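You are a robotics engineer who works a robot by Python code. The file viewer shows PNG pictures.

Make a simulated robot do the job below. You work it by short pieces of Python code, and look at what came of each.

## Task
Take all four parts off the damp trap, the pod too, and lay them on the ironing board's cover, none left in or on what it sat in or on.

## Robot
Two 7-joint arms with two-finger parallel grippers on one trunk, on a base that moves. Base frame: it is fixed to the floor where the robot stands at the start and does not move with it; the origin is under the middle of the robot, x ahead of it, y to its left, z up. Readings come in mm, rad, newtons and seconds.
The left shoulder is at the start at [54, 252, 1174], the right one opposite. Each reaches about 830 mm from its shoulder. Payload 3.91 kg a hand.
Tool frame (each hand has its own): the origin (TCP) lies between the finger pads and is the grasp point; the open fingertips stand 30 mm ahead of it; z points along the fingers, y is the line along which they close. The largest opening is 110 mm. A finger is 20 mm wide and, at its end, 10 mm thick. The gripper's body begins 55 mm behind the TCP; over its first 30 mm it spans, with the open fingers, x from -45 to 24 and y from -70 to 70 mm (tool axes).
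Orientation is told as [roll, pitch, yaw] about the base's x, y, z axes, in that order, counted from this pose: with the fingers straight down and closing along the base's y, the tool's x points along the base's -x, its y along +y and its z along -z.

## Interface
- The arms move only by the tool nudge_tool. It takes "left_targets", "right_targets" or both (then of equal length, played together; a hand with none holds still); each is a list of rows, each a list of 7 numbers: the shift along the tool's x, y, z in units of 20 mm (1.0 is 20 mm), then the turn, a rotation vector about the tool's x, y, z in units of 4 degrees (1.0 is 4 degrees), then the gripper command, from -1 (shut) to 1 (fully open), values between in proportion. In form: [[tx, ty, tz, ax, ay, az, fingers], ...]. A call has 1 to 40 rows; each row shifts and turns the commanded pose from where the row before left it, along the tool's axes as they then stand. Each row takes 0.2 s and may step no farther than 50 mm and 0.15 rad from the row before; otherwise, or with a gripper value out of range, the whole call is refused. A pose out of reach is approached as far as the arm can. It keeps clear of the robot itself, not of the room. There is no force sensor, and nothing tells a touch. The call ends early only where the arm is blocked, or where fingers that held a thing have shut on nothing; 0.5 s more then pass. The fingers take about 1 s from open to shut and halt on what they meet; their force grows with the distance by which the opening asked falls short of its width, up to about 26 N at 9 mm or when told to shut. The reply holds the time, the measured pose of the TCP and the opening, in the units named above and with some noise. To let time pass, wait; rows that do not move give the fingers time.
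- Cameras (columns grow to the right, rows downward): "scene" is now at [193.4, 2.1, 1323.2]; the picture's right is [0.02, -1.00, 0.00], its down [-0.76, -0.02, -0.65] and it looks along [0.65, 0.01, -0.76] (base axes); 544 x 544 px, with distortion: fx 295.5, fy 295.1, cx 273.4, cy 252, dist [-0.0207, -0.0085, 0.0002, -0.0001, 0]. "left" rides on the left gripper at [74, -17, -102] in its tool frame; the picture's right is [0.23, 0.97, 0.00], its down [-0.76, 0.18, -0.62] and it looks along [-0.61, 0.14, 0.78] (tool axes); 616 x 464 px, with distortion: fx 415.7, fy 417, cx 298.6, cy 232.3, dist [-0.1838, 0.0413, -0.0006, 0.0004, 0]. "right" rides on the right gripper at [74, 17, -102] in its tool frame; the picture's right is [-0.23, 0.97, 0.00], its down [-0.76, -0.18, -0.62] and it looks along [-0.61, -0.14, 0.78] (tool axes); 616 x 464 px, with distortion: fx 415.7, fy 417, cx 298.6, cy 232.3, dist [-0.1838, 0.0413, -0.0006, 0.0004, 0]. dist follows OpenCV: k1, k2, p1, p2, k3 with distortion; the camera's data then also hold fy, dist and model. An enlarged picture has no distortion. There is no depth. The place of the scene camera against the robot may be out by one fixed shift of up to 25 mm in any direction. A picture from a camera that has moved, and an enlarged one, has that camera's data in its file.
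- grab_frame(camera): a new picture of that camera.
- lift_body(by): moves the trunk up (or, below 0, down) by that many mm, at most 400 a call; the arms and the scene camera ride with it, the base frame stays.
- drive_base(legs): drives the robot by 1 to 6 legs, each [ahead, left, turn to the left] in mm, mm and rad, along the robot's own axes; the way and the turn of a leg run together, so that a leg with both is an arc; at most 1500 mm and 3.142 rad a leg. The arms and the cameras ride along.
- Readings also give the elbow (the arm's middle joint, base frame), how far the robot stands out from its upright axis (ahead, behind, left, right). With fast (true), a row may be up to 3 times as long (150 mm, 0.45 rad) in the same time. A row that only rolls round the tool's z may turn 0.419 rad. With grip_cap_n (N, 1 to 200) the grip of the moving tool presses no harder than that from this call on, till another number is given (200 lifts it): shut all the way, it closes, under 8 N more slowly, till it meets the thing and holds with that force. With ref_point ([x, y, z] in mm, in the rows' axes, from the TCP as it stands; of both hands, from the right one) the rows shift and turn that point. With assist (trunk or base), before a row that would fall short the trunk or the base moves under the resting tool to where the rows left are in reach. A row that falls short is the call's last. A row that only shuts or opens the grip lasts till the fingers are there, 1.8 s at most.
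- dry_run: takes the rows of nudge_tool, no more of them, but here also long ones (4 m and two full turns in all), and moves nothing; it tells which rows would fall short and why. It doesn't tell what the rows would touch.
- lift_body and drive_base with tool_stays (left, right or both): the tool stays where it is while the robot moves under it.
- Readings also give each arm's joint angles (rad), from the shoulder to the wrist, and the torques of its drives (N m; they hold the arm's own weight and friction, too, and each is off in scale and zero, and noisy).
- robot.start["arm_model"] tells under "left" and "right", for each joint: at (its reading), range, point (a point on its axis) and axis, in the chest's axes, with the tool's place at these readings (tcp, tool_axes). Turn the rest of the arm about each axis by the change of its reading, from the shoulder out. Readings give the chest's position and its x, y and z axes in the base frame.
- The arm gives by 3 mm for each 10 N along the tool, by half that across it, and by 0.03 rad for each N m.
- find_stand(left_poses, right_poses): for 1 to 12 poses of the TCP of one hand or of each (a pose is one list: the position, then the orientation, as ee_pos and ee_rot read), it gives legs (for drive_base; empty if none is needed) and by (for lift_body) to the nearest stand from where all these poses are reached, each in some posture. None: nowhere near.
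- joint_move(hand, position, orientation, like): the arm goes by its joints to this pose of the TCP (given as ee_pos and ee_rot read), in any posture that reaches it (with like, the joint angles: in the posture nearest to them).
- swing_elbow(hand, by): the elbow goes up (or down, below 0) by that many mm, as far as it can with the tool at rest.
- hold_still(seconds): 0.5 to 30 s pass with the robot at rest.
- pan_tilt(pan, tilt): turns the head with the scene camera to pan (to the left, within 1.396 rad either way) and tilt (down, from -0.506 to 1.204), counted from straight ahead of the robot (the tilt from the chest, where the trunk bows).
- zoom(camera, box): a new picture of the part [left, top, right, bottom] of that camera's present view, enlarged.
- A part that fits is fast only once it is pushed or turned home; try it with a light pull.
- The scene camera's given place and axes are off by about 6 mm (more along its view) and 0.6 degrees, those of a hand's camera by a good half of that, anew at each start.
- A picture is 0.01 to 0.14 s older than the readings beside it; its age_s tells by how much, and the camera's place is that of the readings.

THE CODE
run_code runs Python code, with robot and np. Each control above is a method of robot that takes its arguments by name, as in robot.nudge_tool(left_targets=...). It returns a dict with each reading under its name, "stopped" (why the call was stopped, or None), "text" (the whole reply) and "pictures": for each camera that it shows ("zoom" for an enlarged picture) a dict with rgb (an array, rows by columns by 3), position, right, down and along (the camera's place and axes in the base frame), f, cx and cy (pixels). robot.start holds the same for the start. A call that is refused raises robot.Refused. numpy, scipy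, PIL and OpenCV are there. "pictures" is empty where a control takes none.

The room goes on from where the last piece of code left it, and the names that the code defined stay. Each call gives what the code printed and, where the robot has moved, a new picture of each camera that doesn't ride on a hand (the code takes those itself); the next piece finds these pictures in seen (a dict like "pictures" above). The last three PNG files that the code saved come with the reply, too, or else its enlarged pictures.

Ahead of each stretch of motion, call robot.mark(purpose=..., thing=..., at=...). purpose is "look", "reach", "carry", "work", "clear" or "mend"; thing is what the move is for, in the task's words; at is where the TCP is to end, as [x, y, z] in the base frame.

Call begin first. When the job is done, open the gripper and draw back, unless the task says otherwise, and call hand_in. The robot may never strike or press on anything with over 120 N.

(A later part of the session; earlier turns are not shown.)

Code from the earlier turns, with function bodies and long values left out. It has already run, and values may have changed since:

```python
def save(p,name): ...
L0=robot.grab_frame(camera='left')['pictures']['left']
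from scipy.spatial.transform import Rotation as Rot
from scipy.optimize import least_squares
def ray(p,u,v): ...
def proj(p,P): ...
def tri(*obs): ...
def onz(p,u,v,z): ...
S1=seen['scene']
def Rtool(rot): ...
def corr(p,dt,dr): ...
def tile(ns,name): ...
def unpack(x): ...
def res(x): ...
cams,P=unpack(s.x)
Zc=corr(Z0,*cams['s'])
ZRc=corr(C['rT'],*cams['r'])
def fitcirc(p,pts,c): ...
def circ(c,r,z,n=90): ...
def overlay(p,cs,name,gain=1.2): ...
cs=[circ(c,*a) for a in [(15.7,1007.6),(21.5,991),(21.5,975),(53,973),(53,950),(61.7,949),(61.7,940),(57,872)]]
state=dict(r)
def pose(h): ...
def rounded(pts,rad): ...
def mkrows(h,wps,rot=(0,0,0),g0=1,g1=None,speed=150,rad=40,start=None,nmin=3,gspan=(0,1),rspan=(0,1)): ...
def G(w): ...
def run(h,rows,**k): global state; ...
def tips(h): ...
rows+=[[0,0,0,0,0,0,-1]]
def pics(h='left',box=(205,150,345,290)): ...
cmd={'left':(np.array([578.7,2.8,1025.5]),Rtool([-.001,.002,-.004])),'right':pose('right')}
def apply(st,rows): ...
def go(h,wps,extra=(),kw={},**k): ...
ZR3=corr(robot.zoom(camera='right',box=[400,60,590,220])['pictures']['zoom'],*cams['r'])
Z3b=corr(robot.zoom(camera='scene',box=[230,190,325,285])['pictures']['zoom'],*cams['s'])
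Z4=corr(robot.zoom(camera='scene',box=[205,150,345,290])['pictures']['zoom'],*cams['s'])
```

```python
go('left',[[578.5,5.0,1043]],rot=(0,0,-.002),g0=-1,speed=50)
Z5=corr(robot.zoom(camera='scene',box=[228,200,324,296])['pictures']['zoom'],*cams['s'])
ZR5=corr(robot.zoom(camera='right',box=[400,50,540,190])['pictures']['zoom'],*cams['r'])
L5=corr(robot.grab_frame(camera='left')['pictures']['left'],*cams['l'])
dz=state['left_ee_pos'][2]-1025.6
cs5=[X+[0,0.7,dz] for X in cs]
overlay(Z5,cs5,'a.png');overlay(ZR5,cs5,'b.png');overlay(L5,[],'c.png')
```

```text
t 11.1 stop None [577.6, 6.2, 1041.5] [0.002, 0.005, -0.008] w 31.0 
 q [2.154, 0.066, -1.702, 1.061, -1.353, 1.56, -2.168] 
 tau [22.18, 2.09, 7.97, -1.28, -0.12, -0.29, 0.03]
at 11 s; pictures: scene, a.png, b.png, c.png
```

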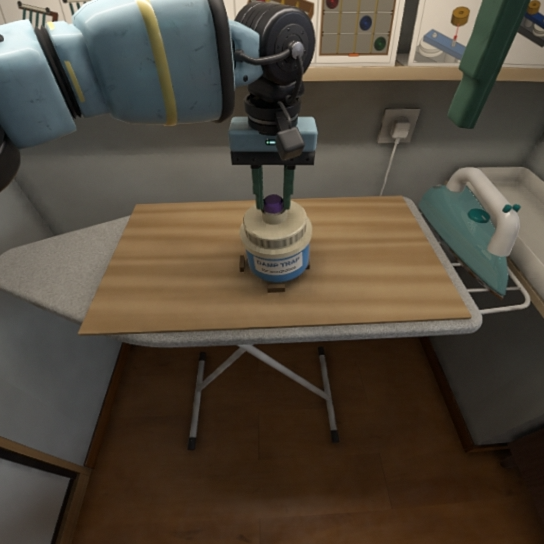

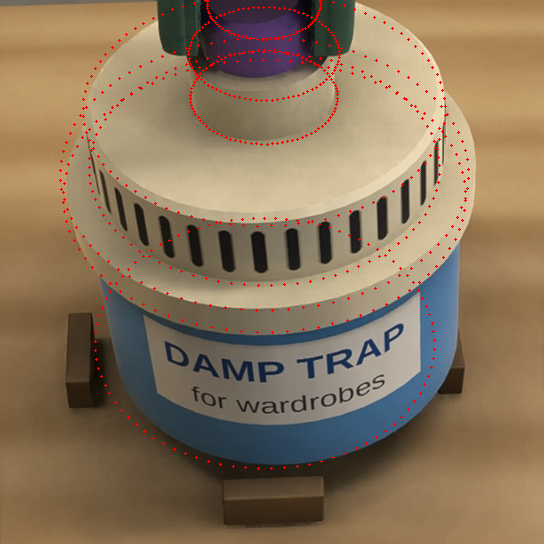

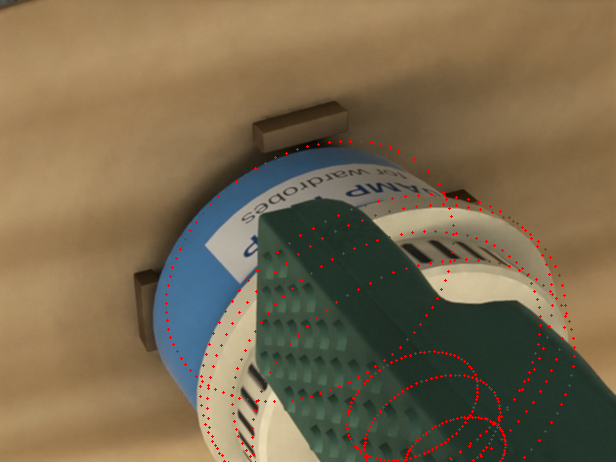

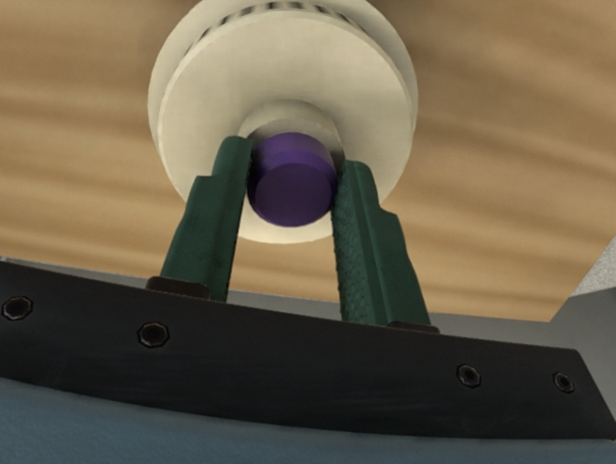

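```python
zb=884.8
LB=np.array([onz(Z5,*q,zb) for q in [(68,313),(93,313),(92,380),(65,381)]])
FB=np.array([onz(Z5,*q,zb) for q in [(224,478),(323,476),(325,493),(223,496)]])
RB=np.array([onz(Z3b,*q,zb) for q in [(423,360),(447,360),(459,428),(434,430)]])
LB2=np.array([onz(Z3b,*q,zb) for q in [(58,374),(82,374),(81,443),(55,444)]])
print(LB,LB2,FB,RB,'centre',(LB2.mean(0)+RB.mean(0))/2,sep='\n')
def bluebottom(p,us):
    im=np.array(p['rgb']).astype(float);m=(im[...,2]-im[...,0])>5
    o=[]
    for u in us:
        v=np.nonzero(m[:,u])[0]
        if len(v):o.append((u,v.max()+.5))
    return np.array(o)
def blueleft(p,vs):
    im=np.array(p['rgb']).astype(float);m=(im[...,2]-im[...,0])>8
    return np.array([(np.nonzero(m[v])[0].min()-.5,v) for v in vs])
def dist(p,X,pts):
    uv=proj(p,X);return np.array([np.linalg.norm(uv-q,axis=1).min() for q in pts])
def model(x,r_,z_):
    # x: foot xyz, roll,pitch(deg)
    return circ((0,0),r_,z_-872,1500)@Rot.from_euler('xy',x[3:5],degrees=True).as_matrix().T+x[:3]
def sd(p,x,r_,z_,pts):
    R_=Rot.from_euler('xy',x[3:5],degrees=True).as_matrix();o=[]
    for u,v in pts:
        a,d=ray(p,u,v);a=R_.T@(a-x[:3]);d=R_.T@d
        q=a+d*(z_-872-a[2])/d[2];o.append(np.hypot(*q[:2])-r_)
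    return o
def fitpose(items,x0,zprior):
    def f(x):
        e=[]
        for p,r_,z_,pts in items:e+=sd(p,x,r_ if r_ else x[5],z_,pts)
        return np.r_[e,(x[2]-zprior)/1]
    s=least_squares(f,x0);return s.x,np.abs(s.fun).max()
print('lifted',fitpose([(Z3b,None,872,bluebottom(Z3b,range(100,425,20))),(ZR3,None,872,blueleft(ZR3,range(140,280,15))),(Z3b,61.7,949,[(47,178),(473,178),(262,314)])],[578,3,911,0,0,57],911))
print('rest',fitpose([(Zc,None,872,bluebottom(Zc,list(range(125,225,15))+list(range(340,430,15)))),(ZRc,None,872,blueleft(ZRc,range(165,260,15))),(Zc,61.7,949,[(275,373),(83,238),(469,238)])],[578,3,872,0,0,57],872))
print('now',fitpose([(Z5,None,872,bluebottom(Z5,range(130,445,20))),(ZR5,None,872,blueleft(ZR5,range(165,300,15))),(Z5,61.7,949,[(71,178),(476,165),(275,311)]),(Z5,52.6,973,[(86,117),(446,108),(268,224)])],[578,3,888,0,0,57],888))
```

```text
[[590.9  71.4 884.8]
 [590.9  62.8 884.8]
 [560.4  61.  884.8]
 [560.   70.  884.8]]
[[590.7  71.  884.8]
 [590.7  62.9 884.8]
 [559.7  61.  884.8]
 [559.3  69.5 884.8]]
[[519.5  16.8 884.8]
 [520.2 -14.3 884.8]
 [513.5 -14.8 884.8]
 [512.5  17.  884.8]]
[[596.9 -53.4 884.8]
 [596.8 -61.6 884.8]
 [565.8 -63.1 884.8]
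 [564.9 -54.8 884.8]]
centre
[578.1   3.9 884.8]
lifted (array([578.4,   2.4, 910.9,  -0. ,  -0.7,  57.1]), np.float64(0.6635765947999772))
rest (array([578. ,   3.5, 872. ,  -0.6,  -0.1,  55.8]), np.float64(0.5661877248098293))
now (array([579.1,  -2.8, 888.1,  -3.5,  -0.5,  56.5]), np.float64(0.6550768158305615))
at 11 s; pictures: none, as the robot has not moved
```

```python
go('left',[[577.6,3.6,1041.5]],rot=(0.060,0,-.002),g0=-1,speed=50)
def chk():
    Z5=corr(robot.zoom(camera='scene',box=[228,200,324,296])['pictures']['zoom'],*cams['s'])
    ZR5=corr(robot.zoom(camera='right',box=[400,50,540,190])['pictures']['zoom'],*cams['r'])
    dz=state['left_ee_pos'][2]-1025.6
    cs5=[X+[0,0.7,dz] for X in cs]
    overlay(Z5,cs5,'a.png');overlay(ZR5,cs5,'b.png')
    it=[(Z5,bluebottom(Z5,range(125,420,15))),(ZR5,blueleft(ZR5,range(165,280,10)))]
    s=least_squares(lambda x:sum([sd(p,np.array([x[0],x[1],872+dz,0,0]),x[2],872,pts) for p,pts in it],[]),[578,3,57]);print(s.x,abs(s.fun).max())
    for p,pts in it:
        s=least_squares(lambda x:sd(p,np.array([x[0],x[1],872+dz,0,0]),56.8,872,pts),[578,3]);print(s.x,abs(s.fun).max())
chk()
```

```text
t 11.9 stop None [577.4, 4.5, 1039.3] [0.06, 0.0, -0.005] w 31.0 
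 q [2.161, 0.03, -1.724, 1.033, -1.365, 1.592, -2.162] 
 tau [22.2, 1.34, 6.93, -2.38, -0.41, -0.13, 0.11]
[579.1   3.6  56.1] 0.7757367106501505
[579.8   3.3] 0.2534172536249173
[579.6   4.4] 0.24544619688998637
at 12 s; pictures: scene, a.png, b.png
```

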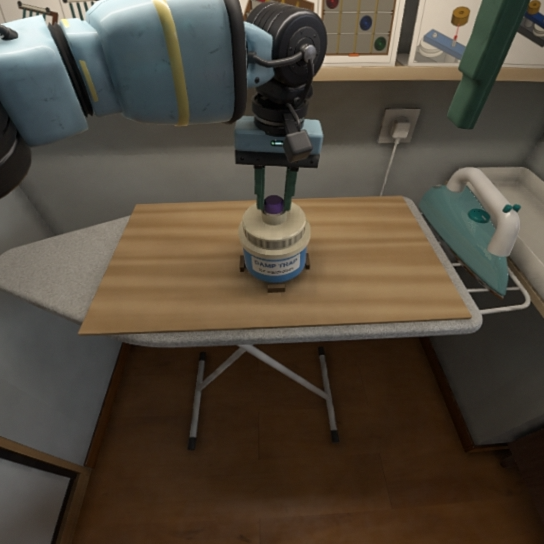

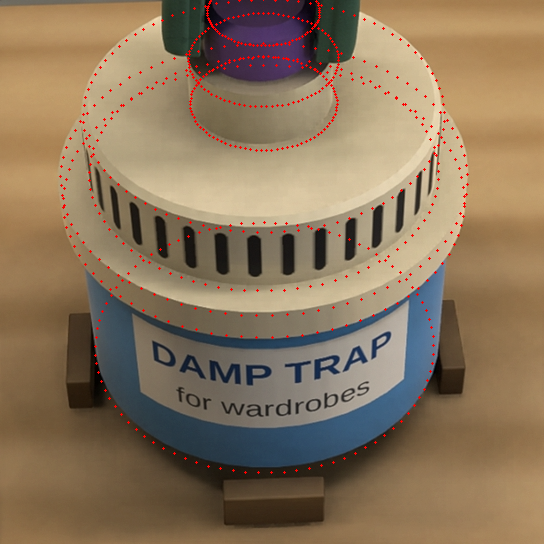

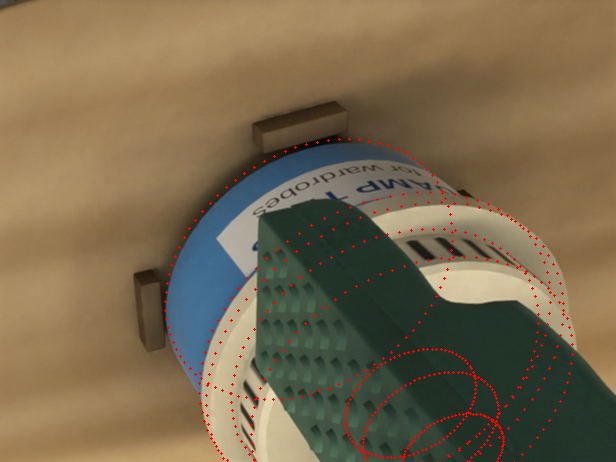

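```python
rr=go('left',[[576.5,3.8,1040.5],[576.5,3.8,1035.5]],rot=(0.060,0,-.002),g0=-1,speed=15,rad=1)
tau=rr['left_joint torques']
if rr['left_ee_pos'][2]<1035.8 and tau[0]>19.5:
    rr=go('left',[[576.5,3.8,1026]],rot=(0.060,0,-.002),g0=-1,speed=25)
chk()
```

```text
t 13.0 stop None [574.6, 4.6, 1033.3] [0.056, -0.001, -0.007] w 31.0 
 q [2.166, 0.033, -1.758, 1.044, -1.344, 1.564, -2.161] 
 tau [21.35, 2.47, 7.91, -1.59, -0.3, -0.07, 0.1]
t 14.0 stop None [576.2, 5.1, 1025.2] [0.061, 0.0, -0.005] w 31.0 
 q [2.152, 0.031, -1.765, 1.045, -1.353, 1.553, -2.157] 
 tau [21.61, 3.05, 7.3, -1.72, -0.32, -0.13, 0.13]
[586.6   5.1  61.4] 4.779640423970115
[581.8   4.5] 5.001781773860685
[578.9   4.7] 0.18507579865448776
at 14 s; pictures: scene, a.png, b.png
```

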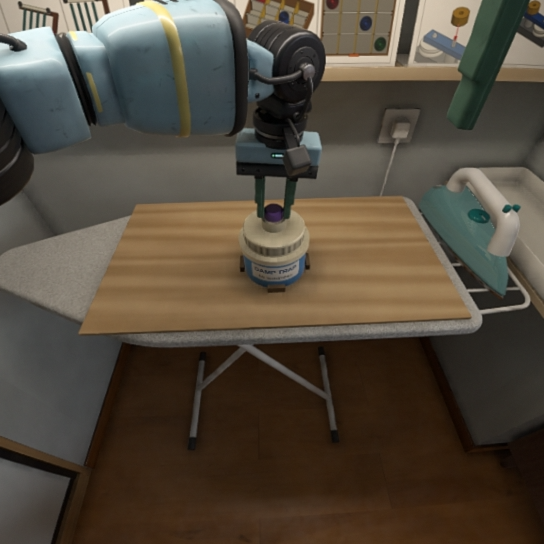

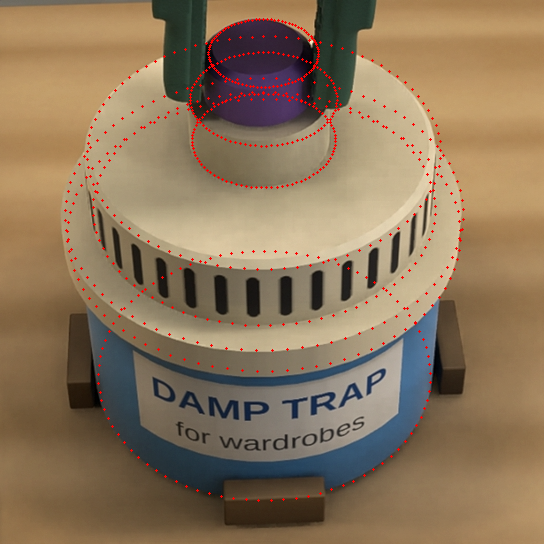

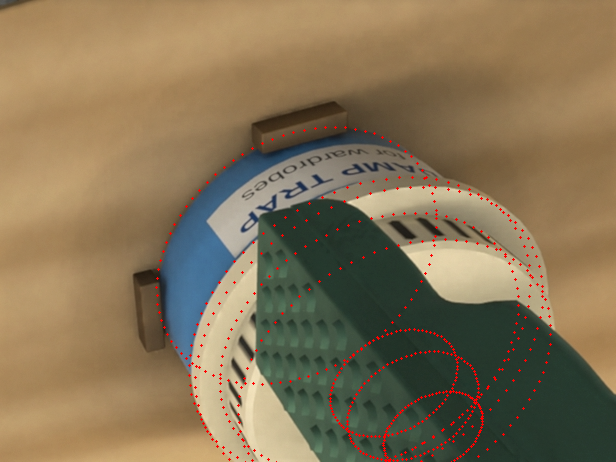

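```python
c=np.array([577.5,4.2])
def side(a,t,fwd,z,lat=0):
    a_=np.radians(a);d=np.array([np.cos(a_),np.sin(a_)]);n=np.array([-d[1],d[0]])
    return np.r_[c+d*fwd+n*lat,z],(0,-np.radians(90-t),a_)
for a in(50,65,80,90):
    for t in(22,):
        p1,rot=side(a,t,-110,1020);p2,_=side(a,t,-72,990);p3,_=side(a,t,-19,971)
        rows=mkrows('right',[p1,p2],rot=rot,start=cmd['right'],speed=200,rspan=(0,.85))
        st=apply(cmd['right'],rows);r2=mkrows('right',[p3],rot=rot,start=st)
        st=apply(st,r2);p4,rot4=side(a,35,-42,927);r3=mkrows('right',[side(a,35,-70,960)[0],p4],rot=rot4,start=st)
        print(a,t,len(rows),robot.dry_run(right_targets=rows+r2+r3)['text'])
```

```text
50 22 20 every row is in reach
65 22 22 every row is in reach
80 22 24 right hand would fall short: row 14, 15, 16, 17, 18, 19 (row 14: joint 7 at its end (1 is at the shoulder); short by 11.0 mm and 0.07 rad; another posture of the arm reaches the last pose; with assist the robot looks for a place from which the rows are in reach)
90 22 26 right hand would fall short: row 14, 15, 16, 17, 18, 19, 20, 21 (row 14: joint 7 at its end (1 is at the shoulder); short by 10.0 mm and 0.07 rad; another posture of the arm reaches the last pose; with assist the robot looks for a place from which the rows are in reach)
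at 14 s; pictures: scene
```

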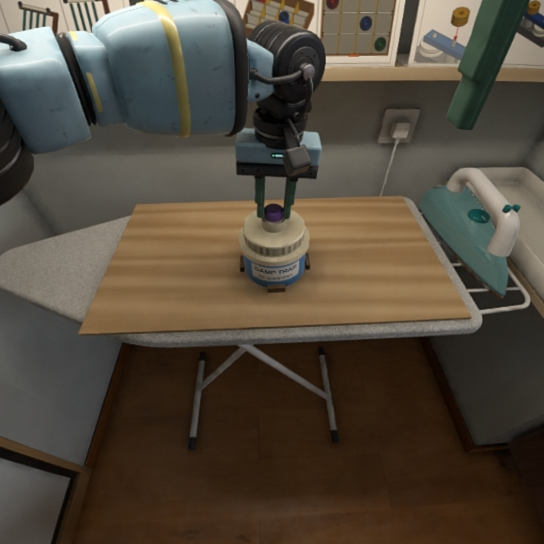

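```python
AZ,T=60,22
p1,rot=side(AZ,T,-125,1015);p2,_=side(AZ,T,-62,986);p3,_=side(AZ,T,-19,971)
robot.mark(purpose='reach',thing="the damp trap's lid, to hold it down",at=list(p3))
go('right',[p1,p2],rot=rot,speed=200,rspan=(0,.85),rad=60)
R6=corr(robot.grab_frame(camera='right')['pictures']['right'],*cams['r'])
L6=corr(robot.grab_frame(camera='left')['pictures']['left'],*cams['l'])
Z6=corr(robot.zoom(camera='scene',box=[215,170,375,330])['pictures']['zoom'],*cams['s'])
cs=[circ(c,*a) for a in [(15.7,1007.6),(21.5,991),(21.5,975),(53,973),(53,950),(61.7,949),(61.7,940),(57,872)]]
for p,n in((R6,'a.png'),(L6,'b.png'),(Z6,'c.png')):overlay(p,cs+tips('right')+tips('left'),n)
```

```text
t 18.7 stop None [546.7, -49.6, 985.2] [-0.005, -1.188, 1.056] w 110.2 
 q [1.796, 0.773, -1.705, 1.89, -2.232, 0.204, -2.66] 
 tau [18.3, 1.1, 6.59, 4.98, -0.11, -0.76, 0.3]
at 19 s; pictures: scene, a.png, b.png, c.png
```

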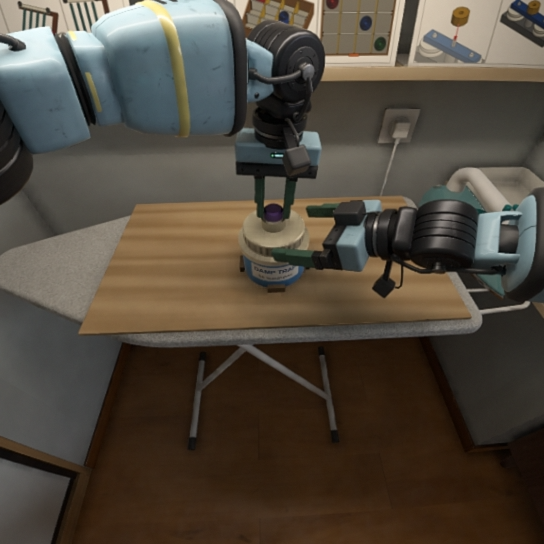

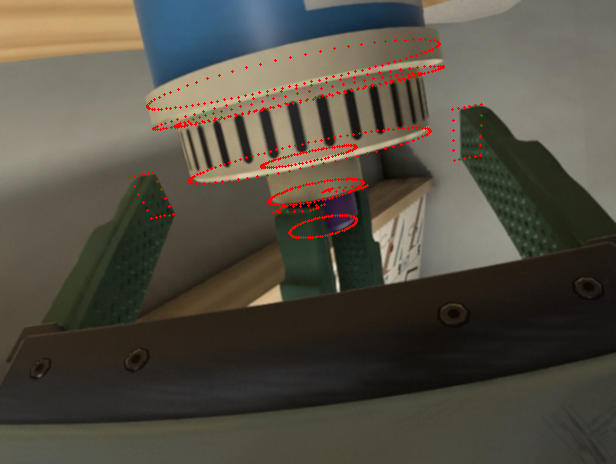

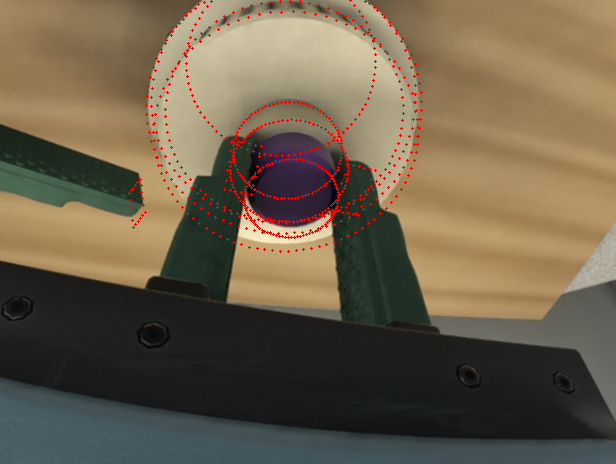

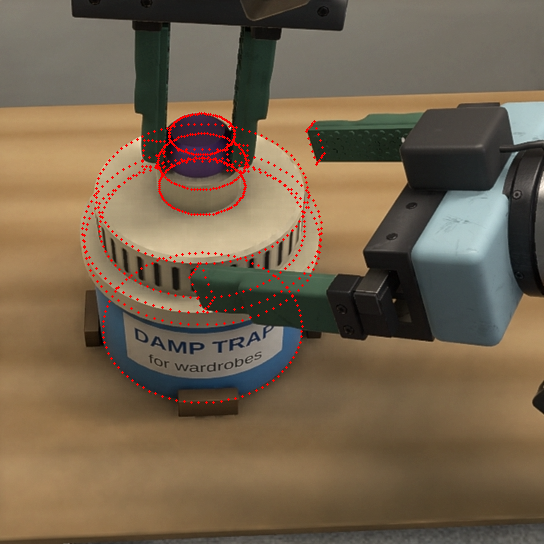

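```python
RA=robot.zoom(camera='right',box=[100,70,300,220])['pictures']['zoom']
RB_=robot.zoom(camera='right',box=[320,15,520,165])['pictures']['zoom']
overlay(RA,[],'a.png',1.7);overlay(RB_,[],'b.png',1.7)
LA=robot.zoom(camera='left',box=[80,0,440,270])['pictures']['zoom'];overlay(LA,[],'c.png',1.4)
```

```text
at 19 s; pictures: a.png, b.png, c.png
```

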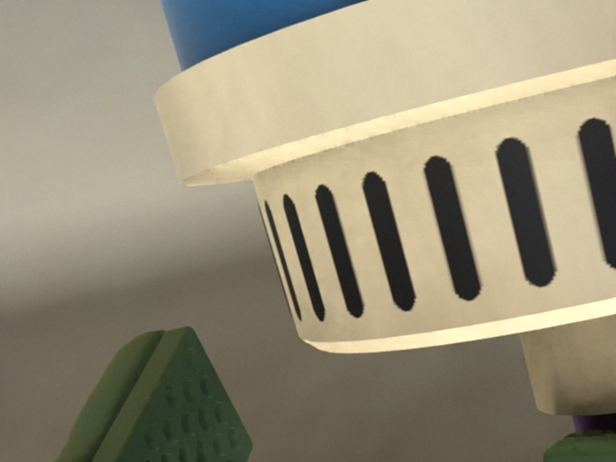

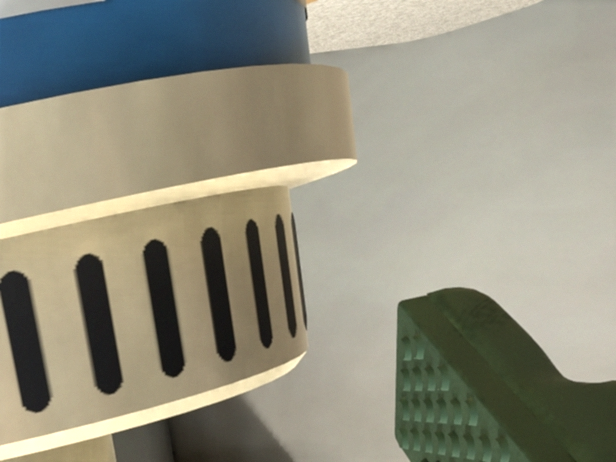

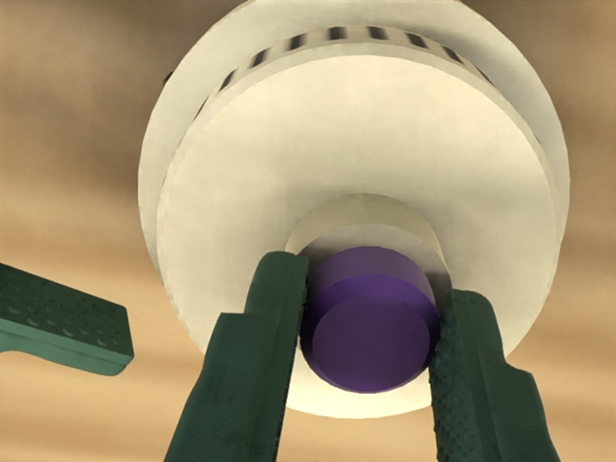

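```python
Pr,Rr=pose('right')
for lab,cc in(('raw',(np.zeros(3),np.zeros(3))),('corr',cams['r'])):
    A_,B_=corr(RA,*cc),corr(RB_,*cc)
    for p,u,v in((A_,190,326),(A_,252,447),(B_,398,303),(B_,396,432)):
        o,d=ray(p,u,v);o=Rr.T@(o-Pr);d=Rr.T@d;print(lab,o+d*(30-o[2])/d[2])
    dvec=np.array([np.cos(np.radians(AZ)),np.sin(np.radians(AZ))]);nvec=np.array([-dvec[1],dvec[0]])
    for n,l,r_ in(('lid top',(302,338),(307,352)),('lid bot',(254,180),(289,187)),('rim top',(183,184),(357,160)),('rim bot',(154,96),(346,69)),('tub',(182,70),(310,63))):
        o,d1=ray(A_,*l);_,d2=ray(B_,*r_)
        a1,a2=np.arctan2(d1[1],d1[0]),np.arctan2(d2[1],d2[0]);am=(a1+a2)/2;u=np.array([np.cos(am),np.sin(am)])
        D=((c-o[:2])@dvec)/(u@dvec);cc_=o[:2]+D*u;tl=D*np.cos((a2-a1)/2)
        print(lab,n,cc_,'lat %.1f r %.1f'%((cc_-c)@nvec,D*np.sin(abs(a2-a1)/2)),'z %.1f %.1f'%(o[2]+tl*d1[2]/np.hypot(*d1[:2]),o[2]+tl*d2[2]/np.hypot(*d2[:2])))
print('tcp lat',(Pr[:2]-c)@nvec, 'tip lat',((Pr+30*Rr[:,2])[:2]-c)@nvec)
LAc=corr(LA,*cams['l'])
pts=np.array([onz(LAc,u,v,971)[:2] for u,v in[(157,225),(360,40),(559,240),(360,418),(203,353),(507,355),(235,85),(490,88)]])
s=least_squares(lambda x:np.linalg.norm(pts-x[:2],axis=1)-x[2],[577,4,53]);print(s.x,s.fun,(s.x[:2]-c)@nvec)
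for (u,v),xx in(((126,308),8),((134,355),-8)):
    X=Pr+Rr@np.array([xx,-55,30]);Y=onz(LAc,u,v,X[2]);print(X,Y,(Y[:2]-s.x[:2])@nvec)
```

```text
raw [ 10.6 -53.   30. ]
raw [ -9.1 -53.2  30. ]
raw [10.6 58.9 30. ]
raw [-7.6 59.  30. ]
raw lid top [575.6   5.3] lat 2.1 r 52.1 z 970.5 970.0
raw lid bot [575.7   5.2] lat 2.0 r 52.4 z 947.9 946.6
raw rim top [575.7   5.2] lat 2.1 r 61.7 z 946.6 945.4
raw rim bot [575.9   5.1] lat 1.8 r 61.7 z 935.1 933.7
raw tub [575.9   5.1] lat 1.8 r 57.3 z 932.4 931.5
corr [  9.  -54.6  30. ]
corr [-10.8 -54.8  30. ]
corr [ 9.2 57.7 30. ]
corr [-9.  57.8 30. ]
corr lid top [576.8   4.6] lat 0.8 r 52.1 z 971.9 971.3
corr lid bot [576.9   4.5] lat 0.6 r 52.4 z 949.3 947.9
corr rim top [576.9   4.5] lat 0.7 r 61.6 z 948.1 946.7
corr rim bot [577.1   4.4] lat 0.4 r 61.7 z 936.6 935.0
corr tub [577.2   4.4] lat 0.4 r 57.2 z 933.8 932.9
tcp lat -0.22641756343933991 tip lat -0.13145652466641675
[576.2   3.9  51.4] [-0.3  0.6 -0.2  0.2  0.2 -0.1 -0.3 -0. ] 0.9834398983753587
[606.8 -55.4 966.7] [602.7 -56.  966.7] -52.91219212200351
[609.7 -50.2 981.5] [607.  -50.5 981.5] -53.89565546862773
at 19 s; pictures: none, as the robot has not moved
```

```python
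p3,rot=side(AZ,T,-20,969.5,-0.8)
rr=go('right',[p3],rot=rot,speed=60,extra=[[0,0,0,0,0,0,-1]])
print(rr['left_ee_pos'],rr['left_joint torques'])
def pics3(box=(215,170,375,330),gain=1.3):
    R6=corr(robot.grab_frame(camera='right')['pictures']['right'],*cams['r'])
    L6=corr(robot.grab_frame(camera='left')['pictures']['left'],*cams['l'])
    Z6=corr(robot.zoom(camera='scene',box=list(box))['pictures']['zoom'],*cams['s'])
    for p,n in((R6,'a.png'),(L6,'b.png'),(Z6,'c.png')):overlay(p,[],n,gain)
    return R6,L6,Z6
R7,L7,Z7=pics3()
```

```text
t 21.1 stop None [567.0, -13.9, 968.4] [0.0, -1.187, 1.051] w 104.4 
 q [1.749, 0.646, -1.682, 1.761, -2.253, 0.202, -2.655] 
 tau [18.18, 0.58, 6.41, 4.27, -0.23, -0.7, 0.29]
[576.4, 5.4, 1025.1] [21.59, 2.01, 7.99, -1.43, -0.25, -0.06, 0.13]
at 21 s; pictures: scene, a.png, b.png, c.png
```

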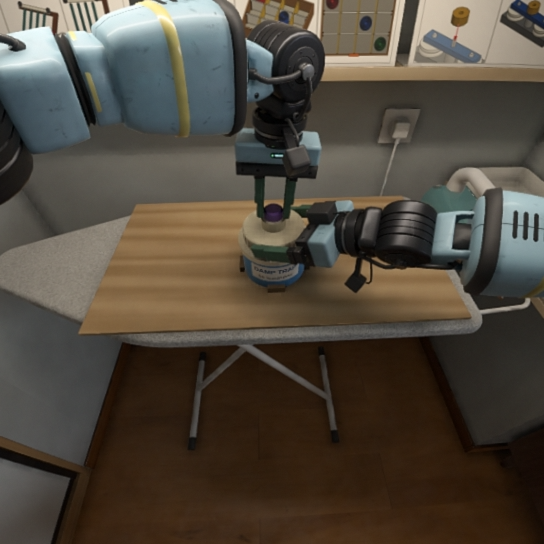

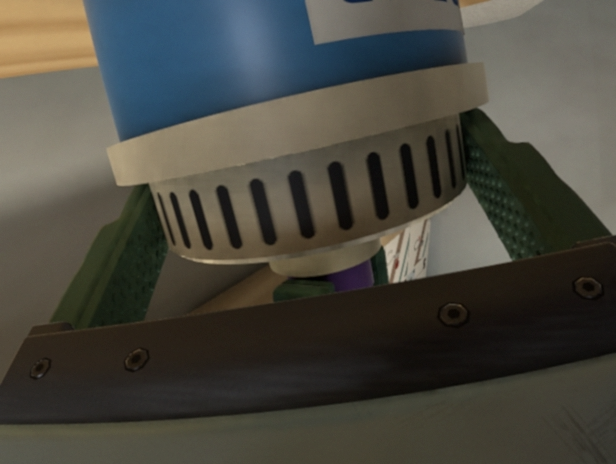

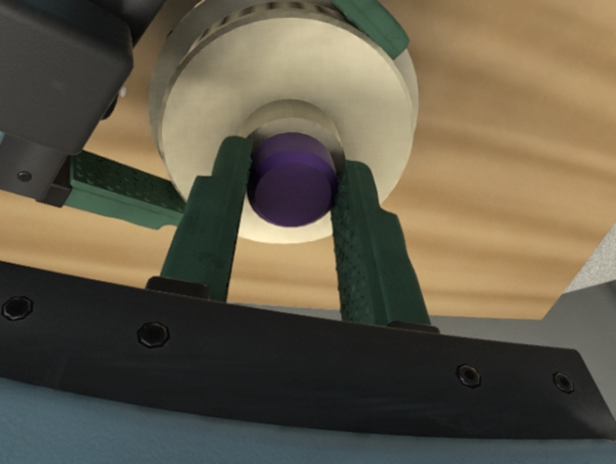

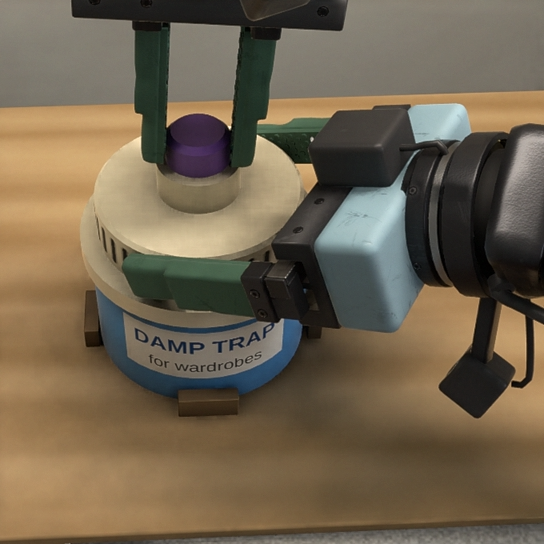

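```python
robot.mark(purpose='work',thing='the pod, pulled out of the lid',at=[576.5,3.8,1039])
rr=go('left',[[576.5,3.8,1039]],rot=(0.060,0,-.002),g0=-1,speed=20)
print(rr['right_ee_pos'],rr['right_ee_rot'],rr['right_joint torques'])
R8,L8,Z8=pics3()
```

```text
t 22.3 stop None [576.7, 3.9, 1038.9] [0.058, 0.0, -0.005] w 30.7 
 q [2.171, 0.031, -1.751, 1.038, -1.342, 1.574, -2.164] 
 tau [19.9, 1.83, 6.79, -2.31, -0.2, -0.07, 0.04]
[567.0, -14.3, 968.1] [0.007, -1.186, 1.045] [19.15, -0.55, 6.78, 5.31, -0.39, -0.91, 0.23]
at 22 s; pictures: scene, a.png, b.png, c.png
```

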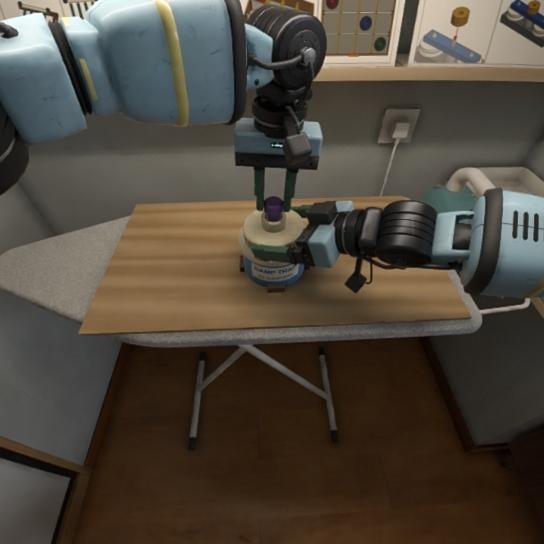

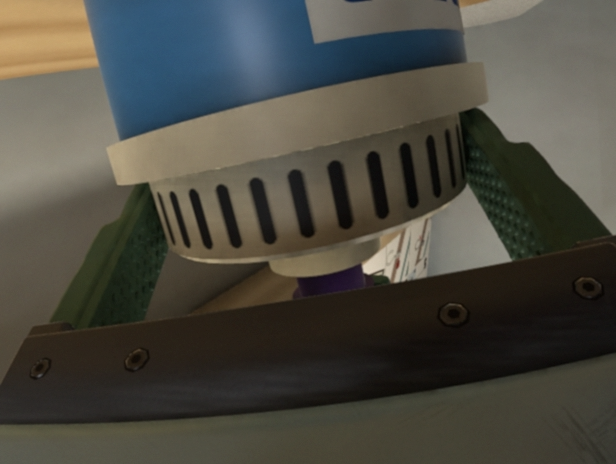

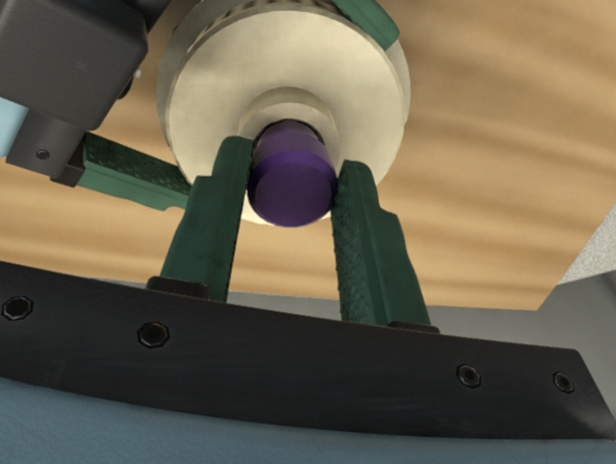

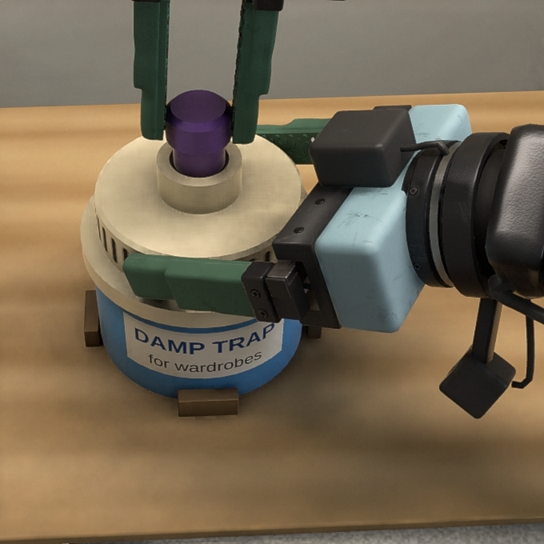

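```python
robot.mark(purpose='carry',thing='the pod',at=[520,140,926])
rr=go('left',[[576.5,3.8,1095],[520,140,1075],[520,140,960]],rot=(0.058,0,0),g0=-1,speed=170,rad=[30,60])
L9=corr(robot.zoom(camera='left',box=[190,70,400,240])['pictures']['zoom'],*cams['l'])
uv=proj(corr(S1,*cams['s']),np.array([520,140,915.]))[0]
Z9=corr(robot.zoom(camera='scene',box=[uv[0]-45,uv[1]-45,uv[0]+45,uv[1]+45])['pictures']['zoom'],*cams['s'])
overlay(L9,[],'a.png',1.4);overlay(Z9,tips('left'),'b.png',1.4)
R9=corr(robot.grab_frame(camera='right')['pictures']['right'],*cams['r']);overlay(R9,[],'c.png',1.4)
```

```text
t 25.4 stop None [518.6, 141.8, 960.2] [0.058, 0.0, -0.005] w 30.7 
 q [2.117, 0.503, -1.84, 1.641, -1.484, 1.417, -2.032] 
 tau [16.88, -0.49, 8.56, -0.48, -0.24, -0.14, 0.03]
at 25 s; pictures: scene, a.png, b.png, c.png
```

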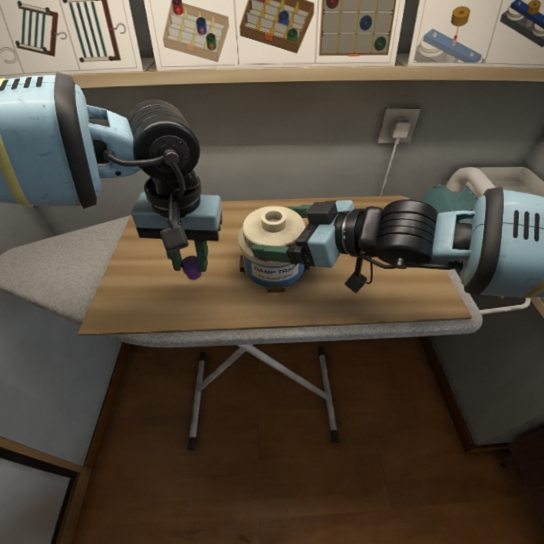

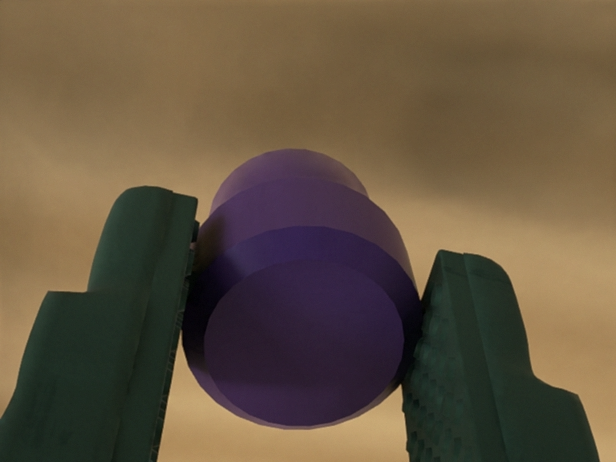

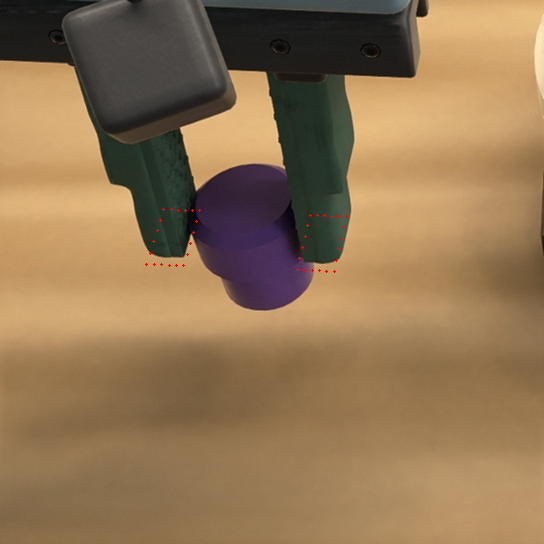

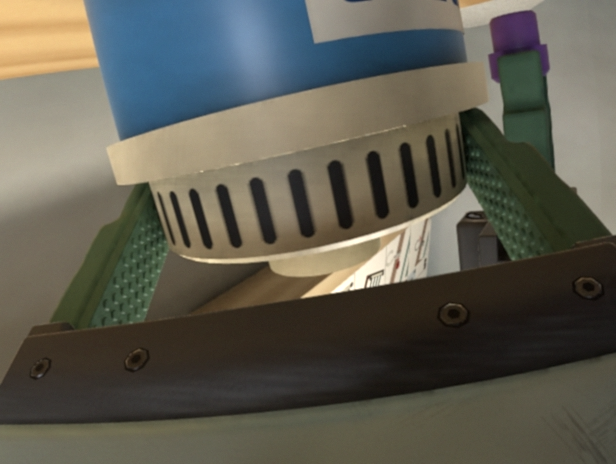

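```python
RZ=corr(robot.zoom(camera='right',box=[440,0,600,120])['pictures']['zoom'],*cams['r'])
Pl,Rl=pose('left');pc=Pl+30*Rl[:,2]
overlay(RZ,[circ(pc[:2],13,z,30) for z in(905,915)]+tips('left'),'a.png',1.5)
def zat(p,u,v,xy,back=0):
    o,d=ray(p,u,v);D=np.linalg.norm(np.array(xy)-o[:2])-back;return o[2]+D*d[2]/np.hypot(*d[:2])
print(pc,R9['position'],zat(R9,513,13,pc[:2],13),zat(R9,518,54,pc[:2],22))
# table height from far edge seen by the left camera & scene
L9f=corr(robot.grab_frame(camera='left')['pictures']['left'],*cams['l'])
edge=np.vstack([np.linspace(P[a],P[b],60) for a,b in(('FL','FR'),('FR','NR'),('NR','NL'),('NL','FL'))])
def front(p,X):
    d=X-p['position'];return X[(d@p['along'])/np.linalg.norm(d,axis=1)>.68]
overlay(L9f,[front(L9f,edge),front(L9f,circ(c,57,872))],'b.png',1.4)
overlay(R6,[front(R6,edge)],'c.png',1.4)
```

```text
[518.6 143.5 930.3] [ 492.7 -113.7  938.7] 907.9646029931198 929.3556028028643
at 25 s; pictures: a.png, b.png, c.png
```

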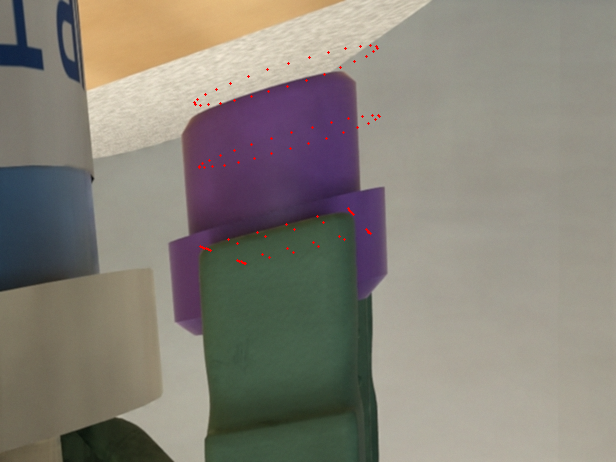

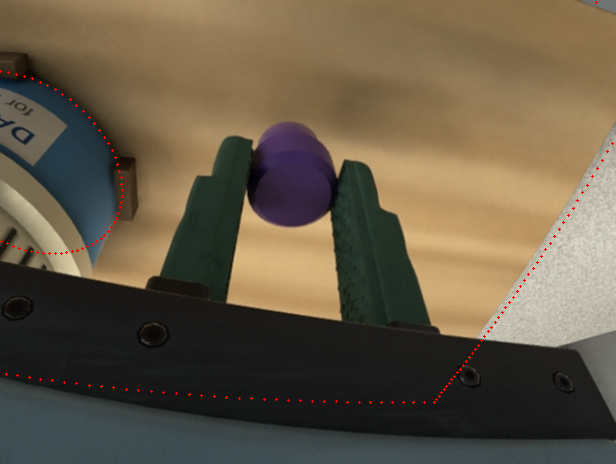

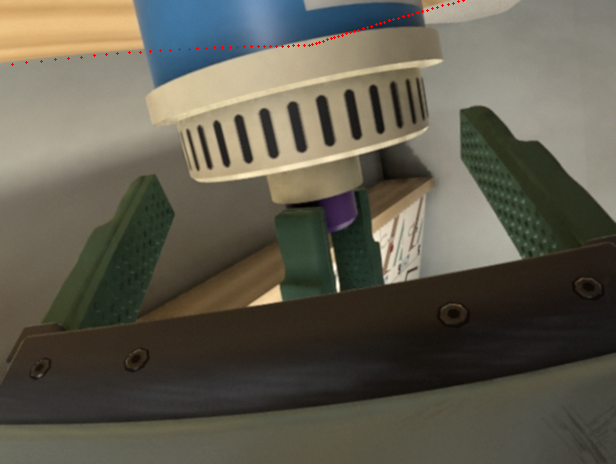

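```python
rr=go('left',[[520,140,925.8]],rot=(0.060,0,0),g0=-1,speed=50)
if rr['stopped'] is None and rr['left_ee_pos'][2]<928:
    robot.mark(purpose='clear',thing='the pod',at=[520,140,970])
    run('left',[[0,0,0,0,0,0,G(62)]])
    robot.mark(purpose='reach',thing="the damp trap's lid",at=[576.8,3.8,1006])
    rr=go('left',[[520,140,1075],[576.8,3.8,1075],[576.8,3.8,1035]],rot=(0,0,0),g0=G(62),speed=170,rad=[60,35],rspan=(.15,.8))
R10,L10,Z10=pics3(box=(160,160,340,340))
overlay(L10,cs[1:5]+tips('left'),'b.png',1.3)
```

```text
t 27.0 stop None [519.9, 141.6, 926.8] [0.059, 0.001, -0.005] w 30.7 
 q [2.058, 0.492, -1.862, 1.621, -1.532, 1.37, -2.03] 
 tau [17.54, 1.43, 7.42, -0.14, -0.25, -0.14, 0.03]
t 27.8 stop None [520.1, 141.4, 925.3] [0.059, 0.001, -0.005] w 61.6 
 q [2.056, 0.49, -1.862, 1.62, -1.534, 1.368, -2.032] 
 tau [17.65, -0.16, 8.19, -0.57, -0.18, -0.11, 0.05]
t 31.0 stop None [576.0, 4.1, 1036.4] [0.006, 0.002, -0.003] w 61.6 
 q [2.149, 0.063, -1.712, 1.07, -1.356, 1.55, -2.155] 
 tau [19.14, 2.08, 6.91, -0.86, -0.31, -0.3, 0.1]
at 31 s; pictures: scene, a.png, c.png, b.png
```

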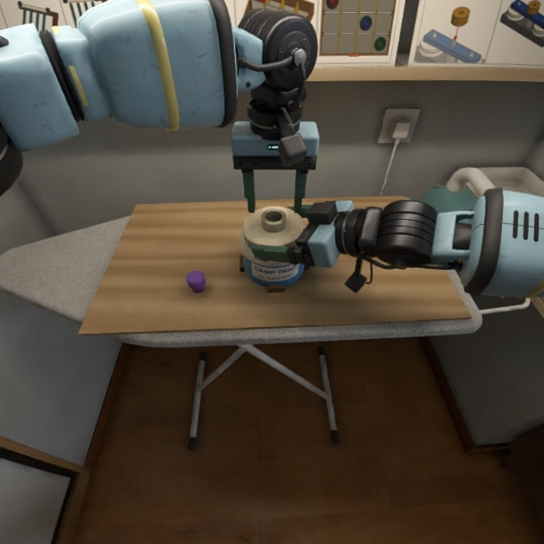

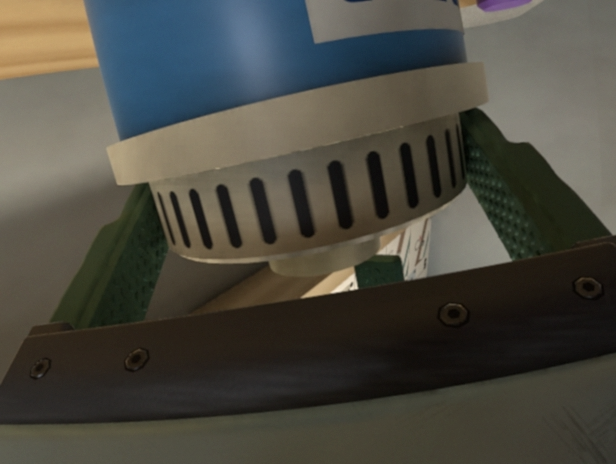

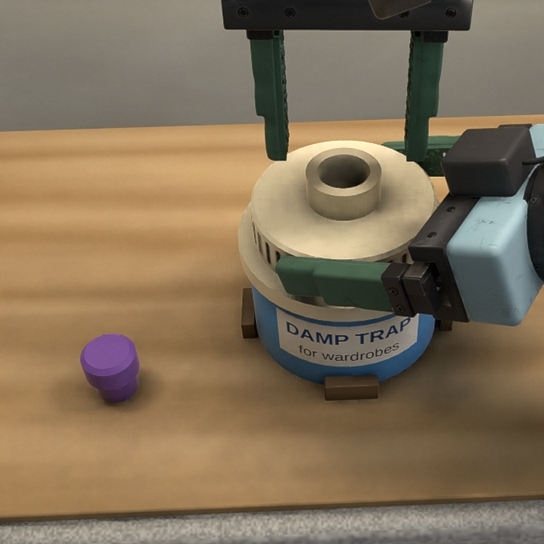

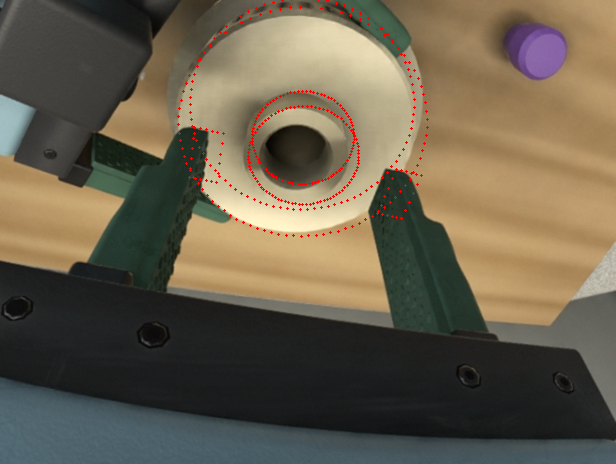

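```python
raw=robot.grab_frame(camera='left')['pictures']['left']
Rc_t=np.array([[0.23,0.97,0],[-0.76,0.18,-0.62],[-0.61,0.14,0.78]]).T
Rc0=np.array([L0['right'],L0['down'],L0['along']]).T;Rt0=Rtool(robot.start['left_ee_rot'])
Rnow=np.array([raw['right'],raw['down'],raw['along']]).T@Rc0.T@Rt0
print('tcp now',raw['position']-Rnow@Rt0.T@(L0['position']-np.array(robot.start['left_ee_pos'])))
rr=go('left',[[576.8,3.4,1006]],rot=(0,0,0),g0=G(62),speed=70,extra=[[0,0,0,0,0,0,-1]])
p4,rot=side(AZ,T,-20,967,-0.8)
robot.mark(purpose='work',thing='the rim under the lid, held down',at=list(p4))
run('right',[[0,0,0,0,0,0,1]])
rr=go('right',[p4],rot=rot,g0=1,speed=20,nmin=2)
R11,L11,Z11=pics3()
```

```text
tcp now [ 577.4    2.1 1036.5]
t 33.1 stop None [574.8, 5.0, 1005.7] [0.008, 0.004, -0.002] w 41.1 
 q [2.115, 0.065, -1.759, 1.082, -1.361, 1.491, -2.149] 
 tau [19.91, 0.31, 8.05, -0.91, 0.18, -1.17, 0.08]
t 33.7 stop None [567.7, -14.3, 968.8] [-0.005, -1.19, 1.055] w 110.0 
 q [1.744, 0.648, -1.674, 1.761, -2.262, 0.206, -2.653] 
 tau [18.2, 0.38, 7.02, 5.06, -0.32, -0.69, 0.29]
t 34.3 stop None [567.4, -14.4, 967.5] [-0.008, -1.189, 1.056] w 110.0 
 q [1.733, 0.642, -1.669, 1.758, -2.269, 0.208, -2.653] 
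 tau [18.3, 0.11, 6.7, 4.5, -0.29, -0.66, 0.4]
at 34 s; pictures: scene, a.png, b.png, c.png
```

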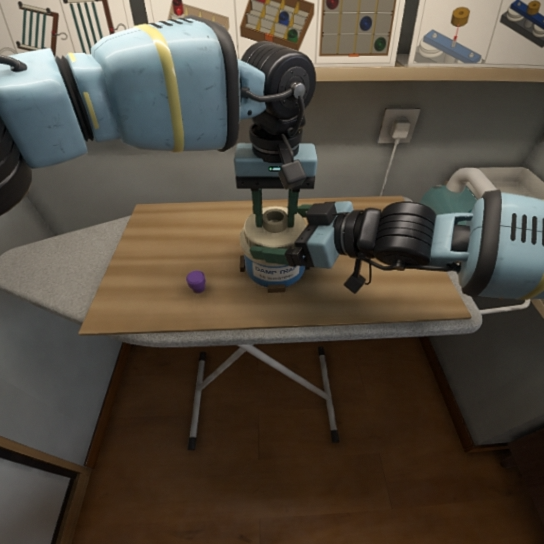

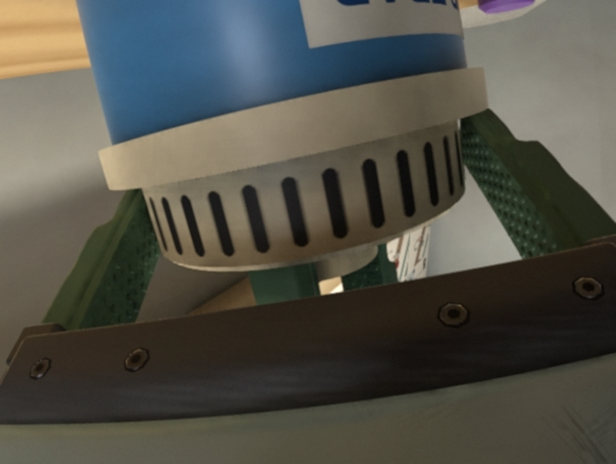

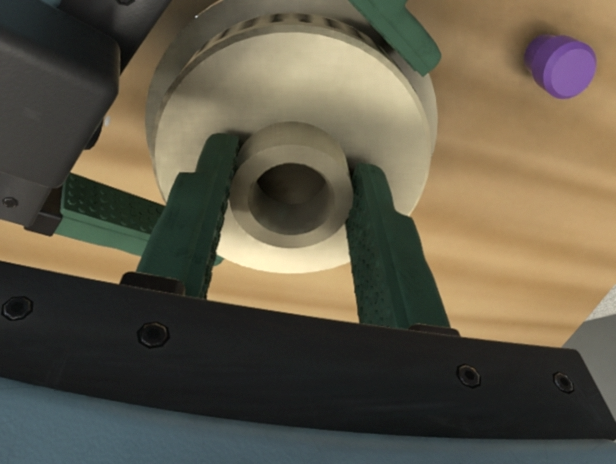

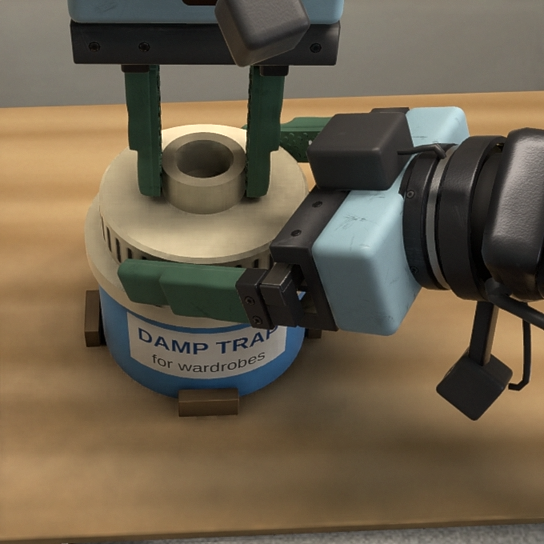

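```python
print(state['left_ee_pos'],state['left_ee_rot'],state['left_joint torques'])
robot.mark(purpose='work',thing='the lid, pulled off the damp trap',at=[576.5,4.5,1020])
rr=go('left',[[576.4,4.6,1008],[576.4,4.6,1020]],rot=(0,0,0),g0=-1,speed=20,rad=2)
print(rr['right_ee_pos'],rr['right_ee_rot'],rr['right_joint torques'])
R12,L12,Z12=pics3()
```

```text
[575.4, 3.1, 1006.1] [0.008, 0.004, -0.002] [19.79, -0.13, 8.22, -1.63, 0.21, -0.65, 0.16]
t 35.9 stop None [575.7, 5.4, 1012.4] [-0.003, 0.007, -0.002] w 41.1 
 q [2.124, 0.072, -1.749, 1.087, -1.353, 1.497, -2.15] 
 tau [27.91, 2.45, 11.41, -2.39, -0.18, -0.15, 0.01]
[568.8, -13.8, 972.9] [-0.014, -1.204, 1.063] [12.35, 1.58, 0.67, 3.44, -0.07, 1.25, 0.31]
at 36 s; pictures: scene, a.png, b.png, c.png
```

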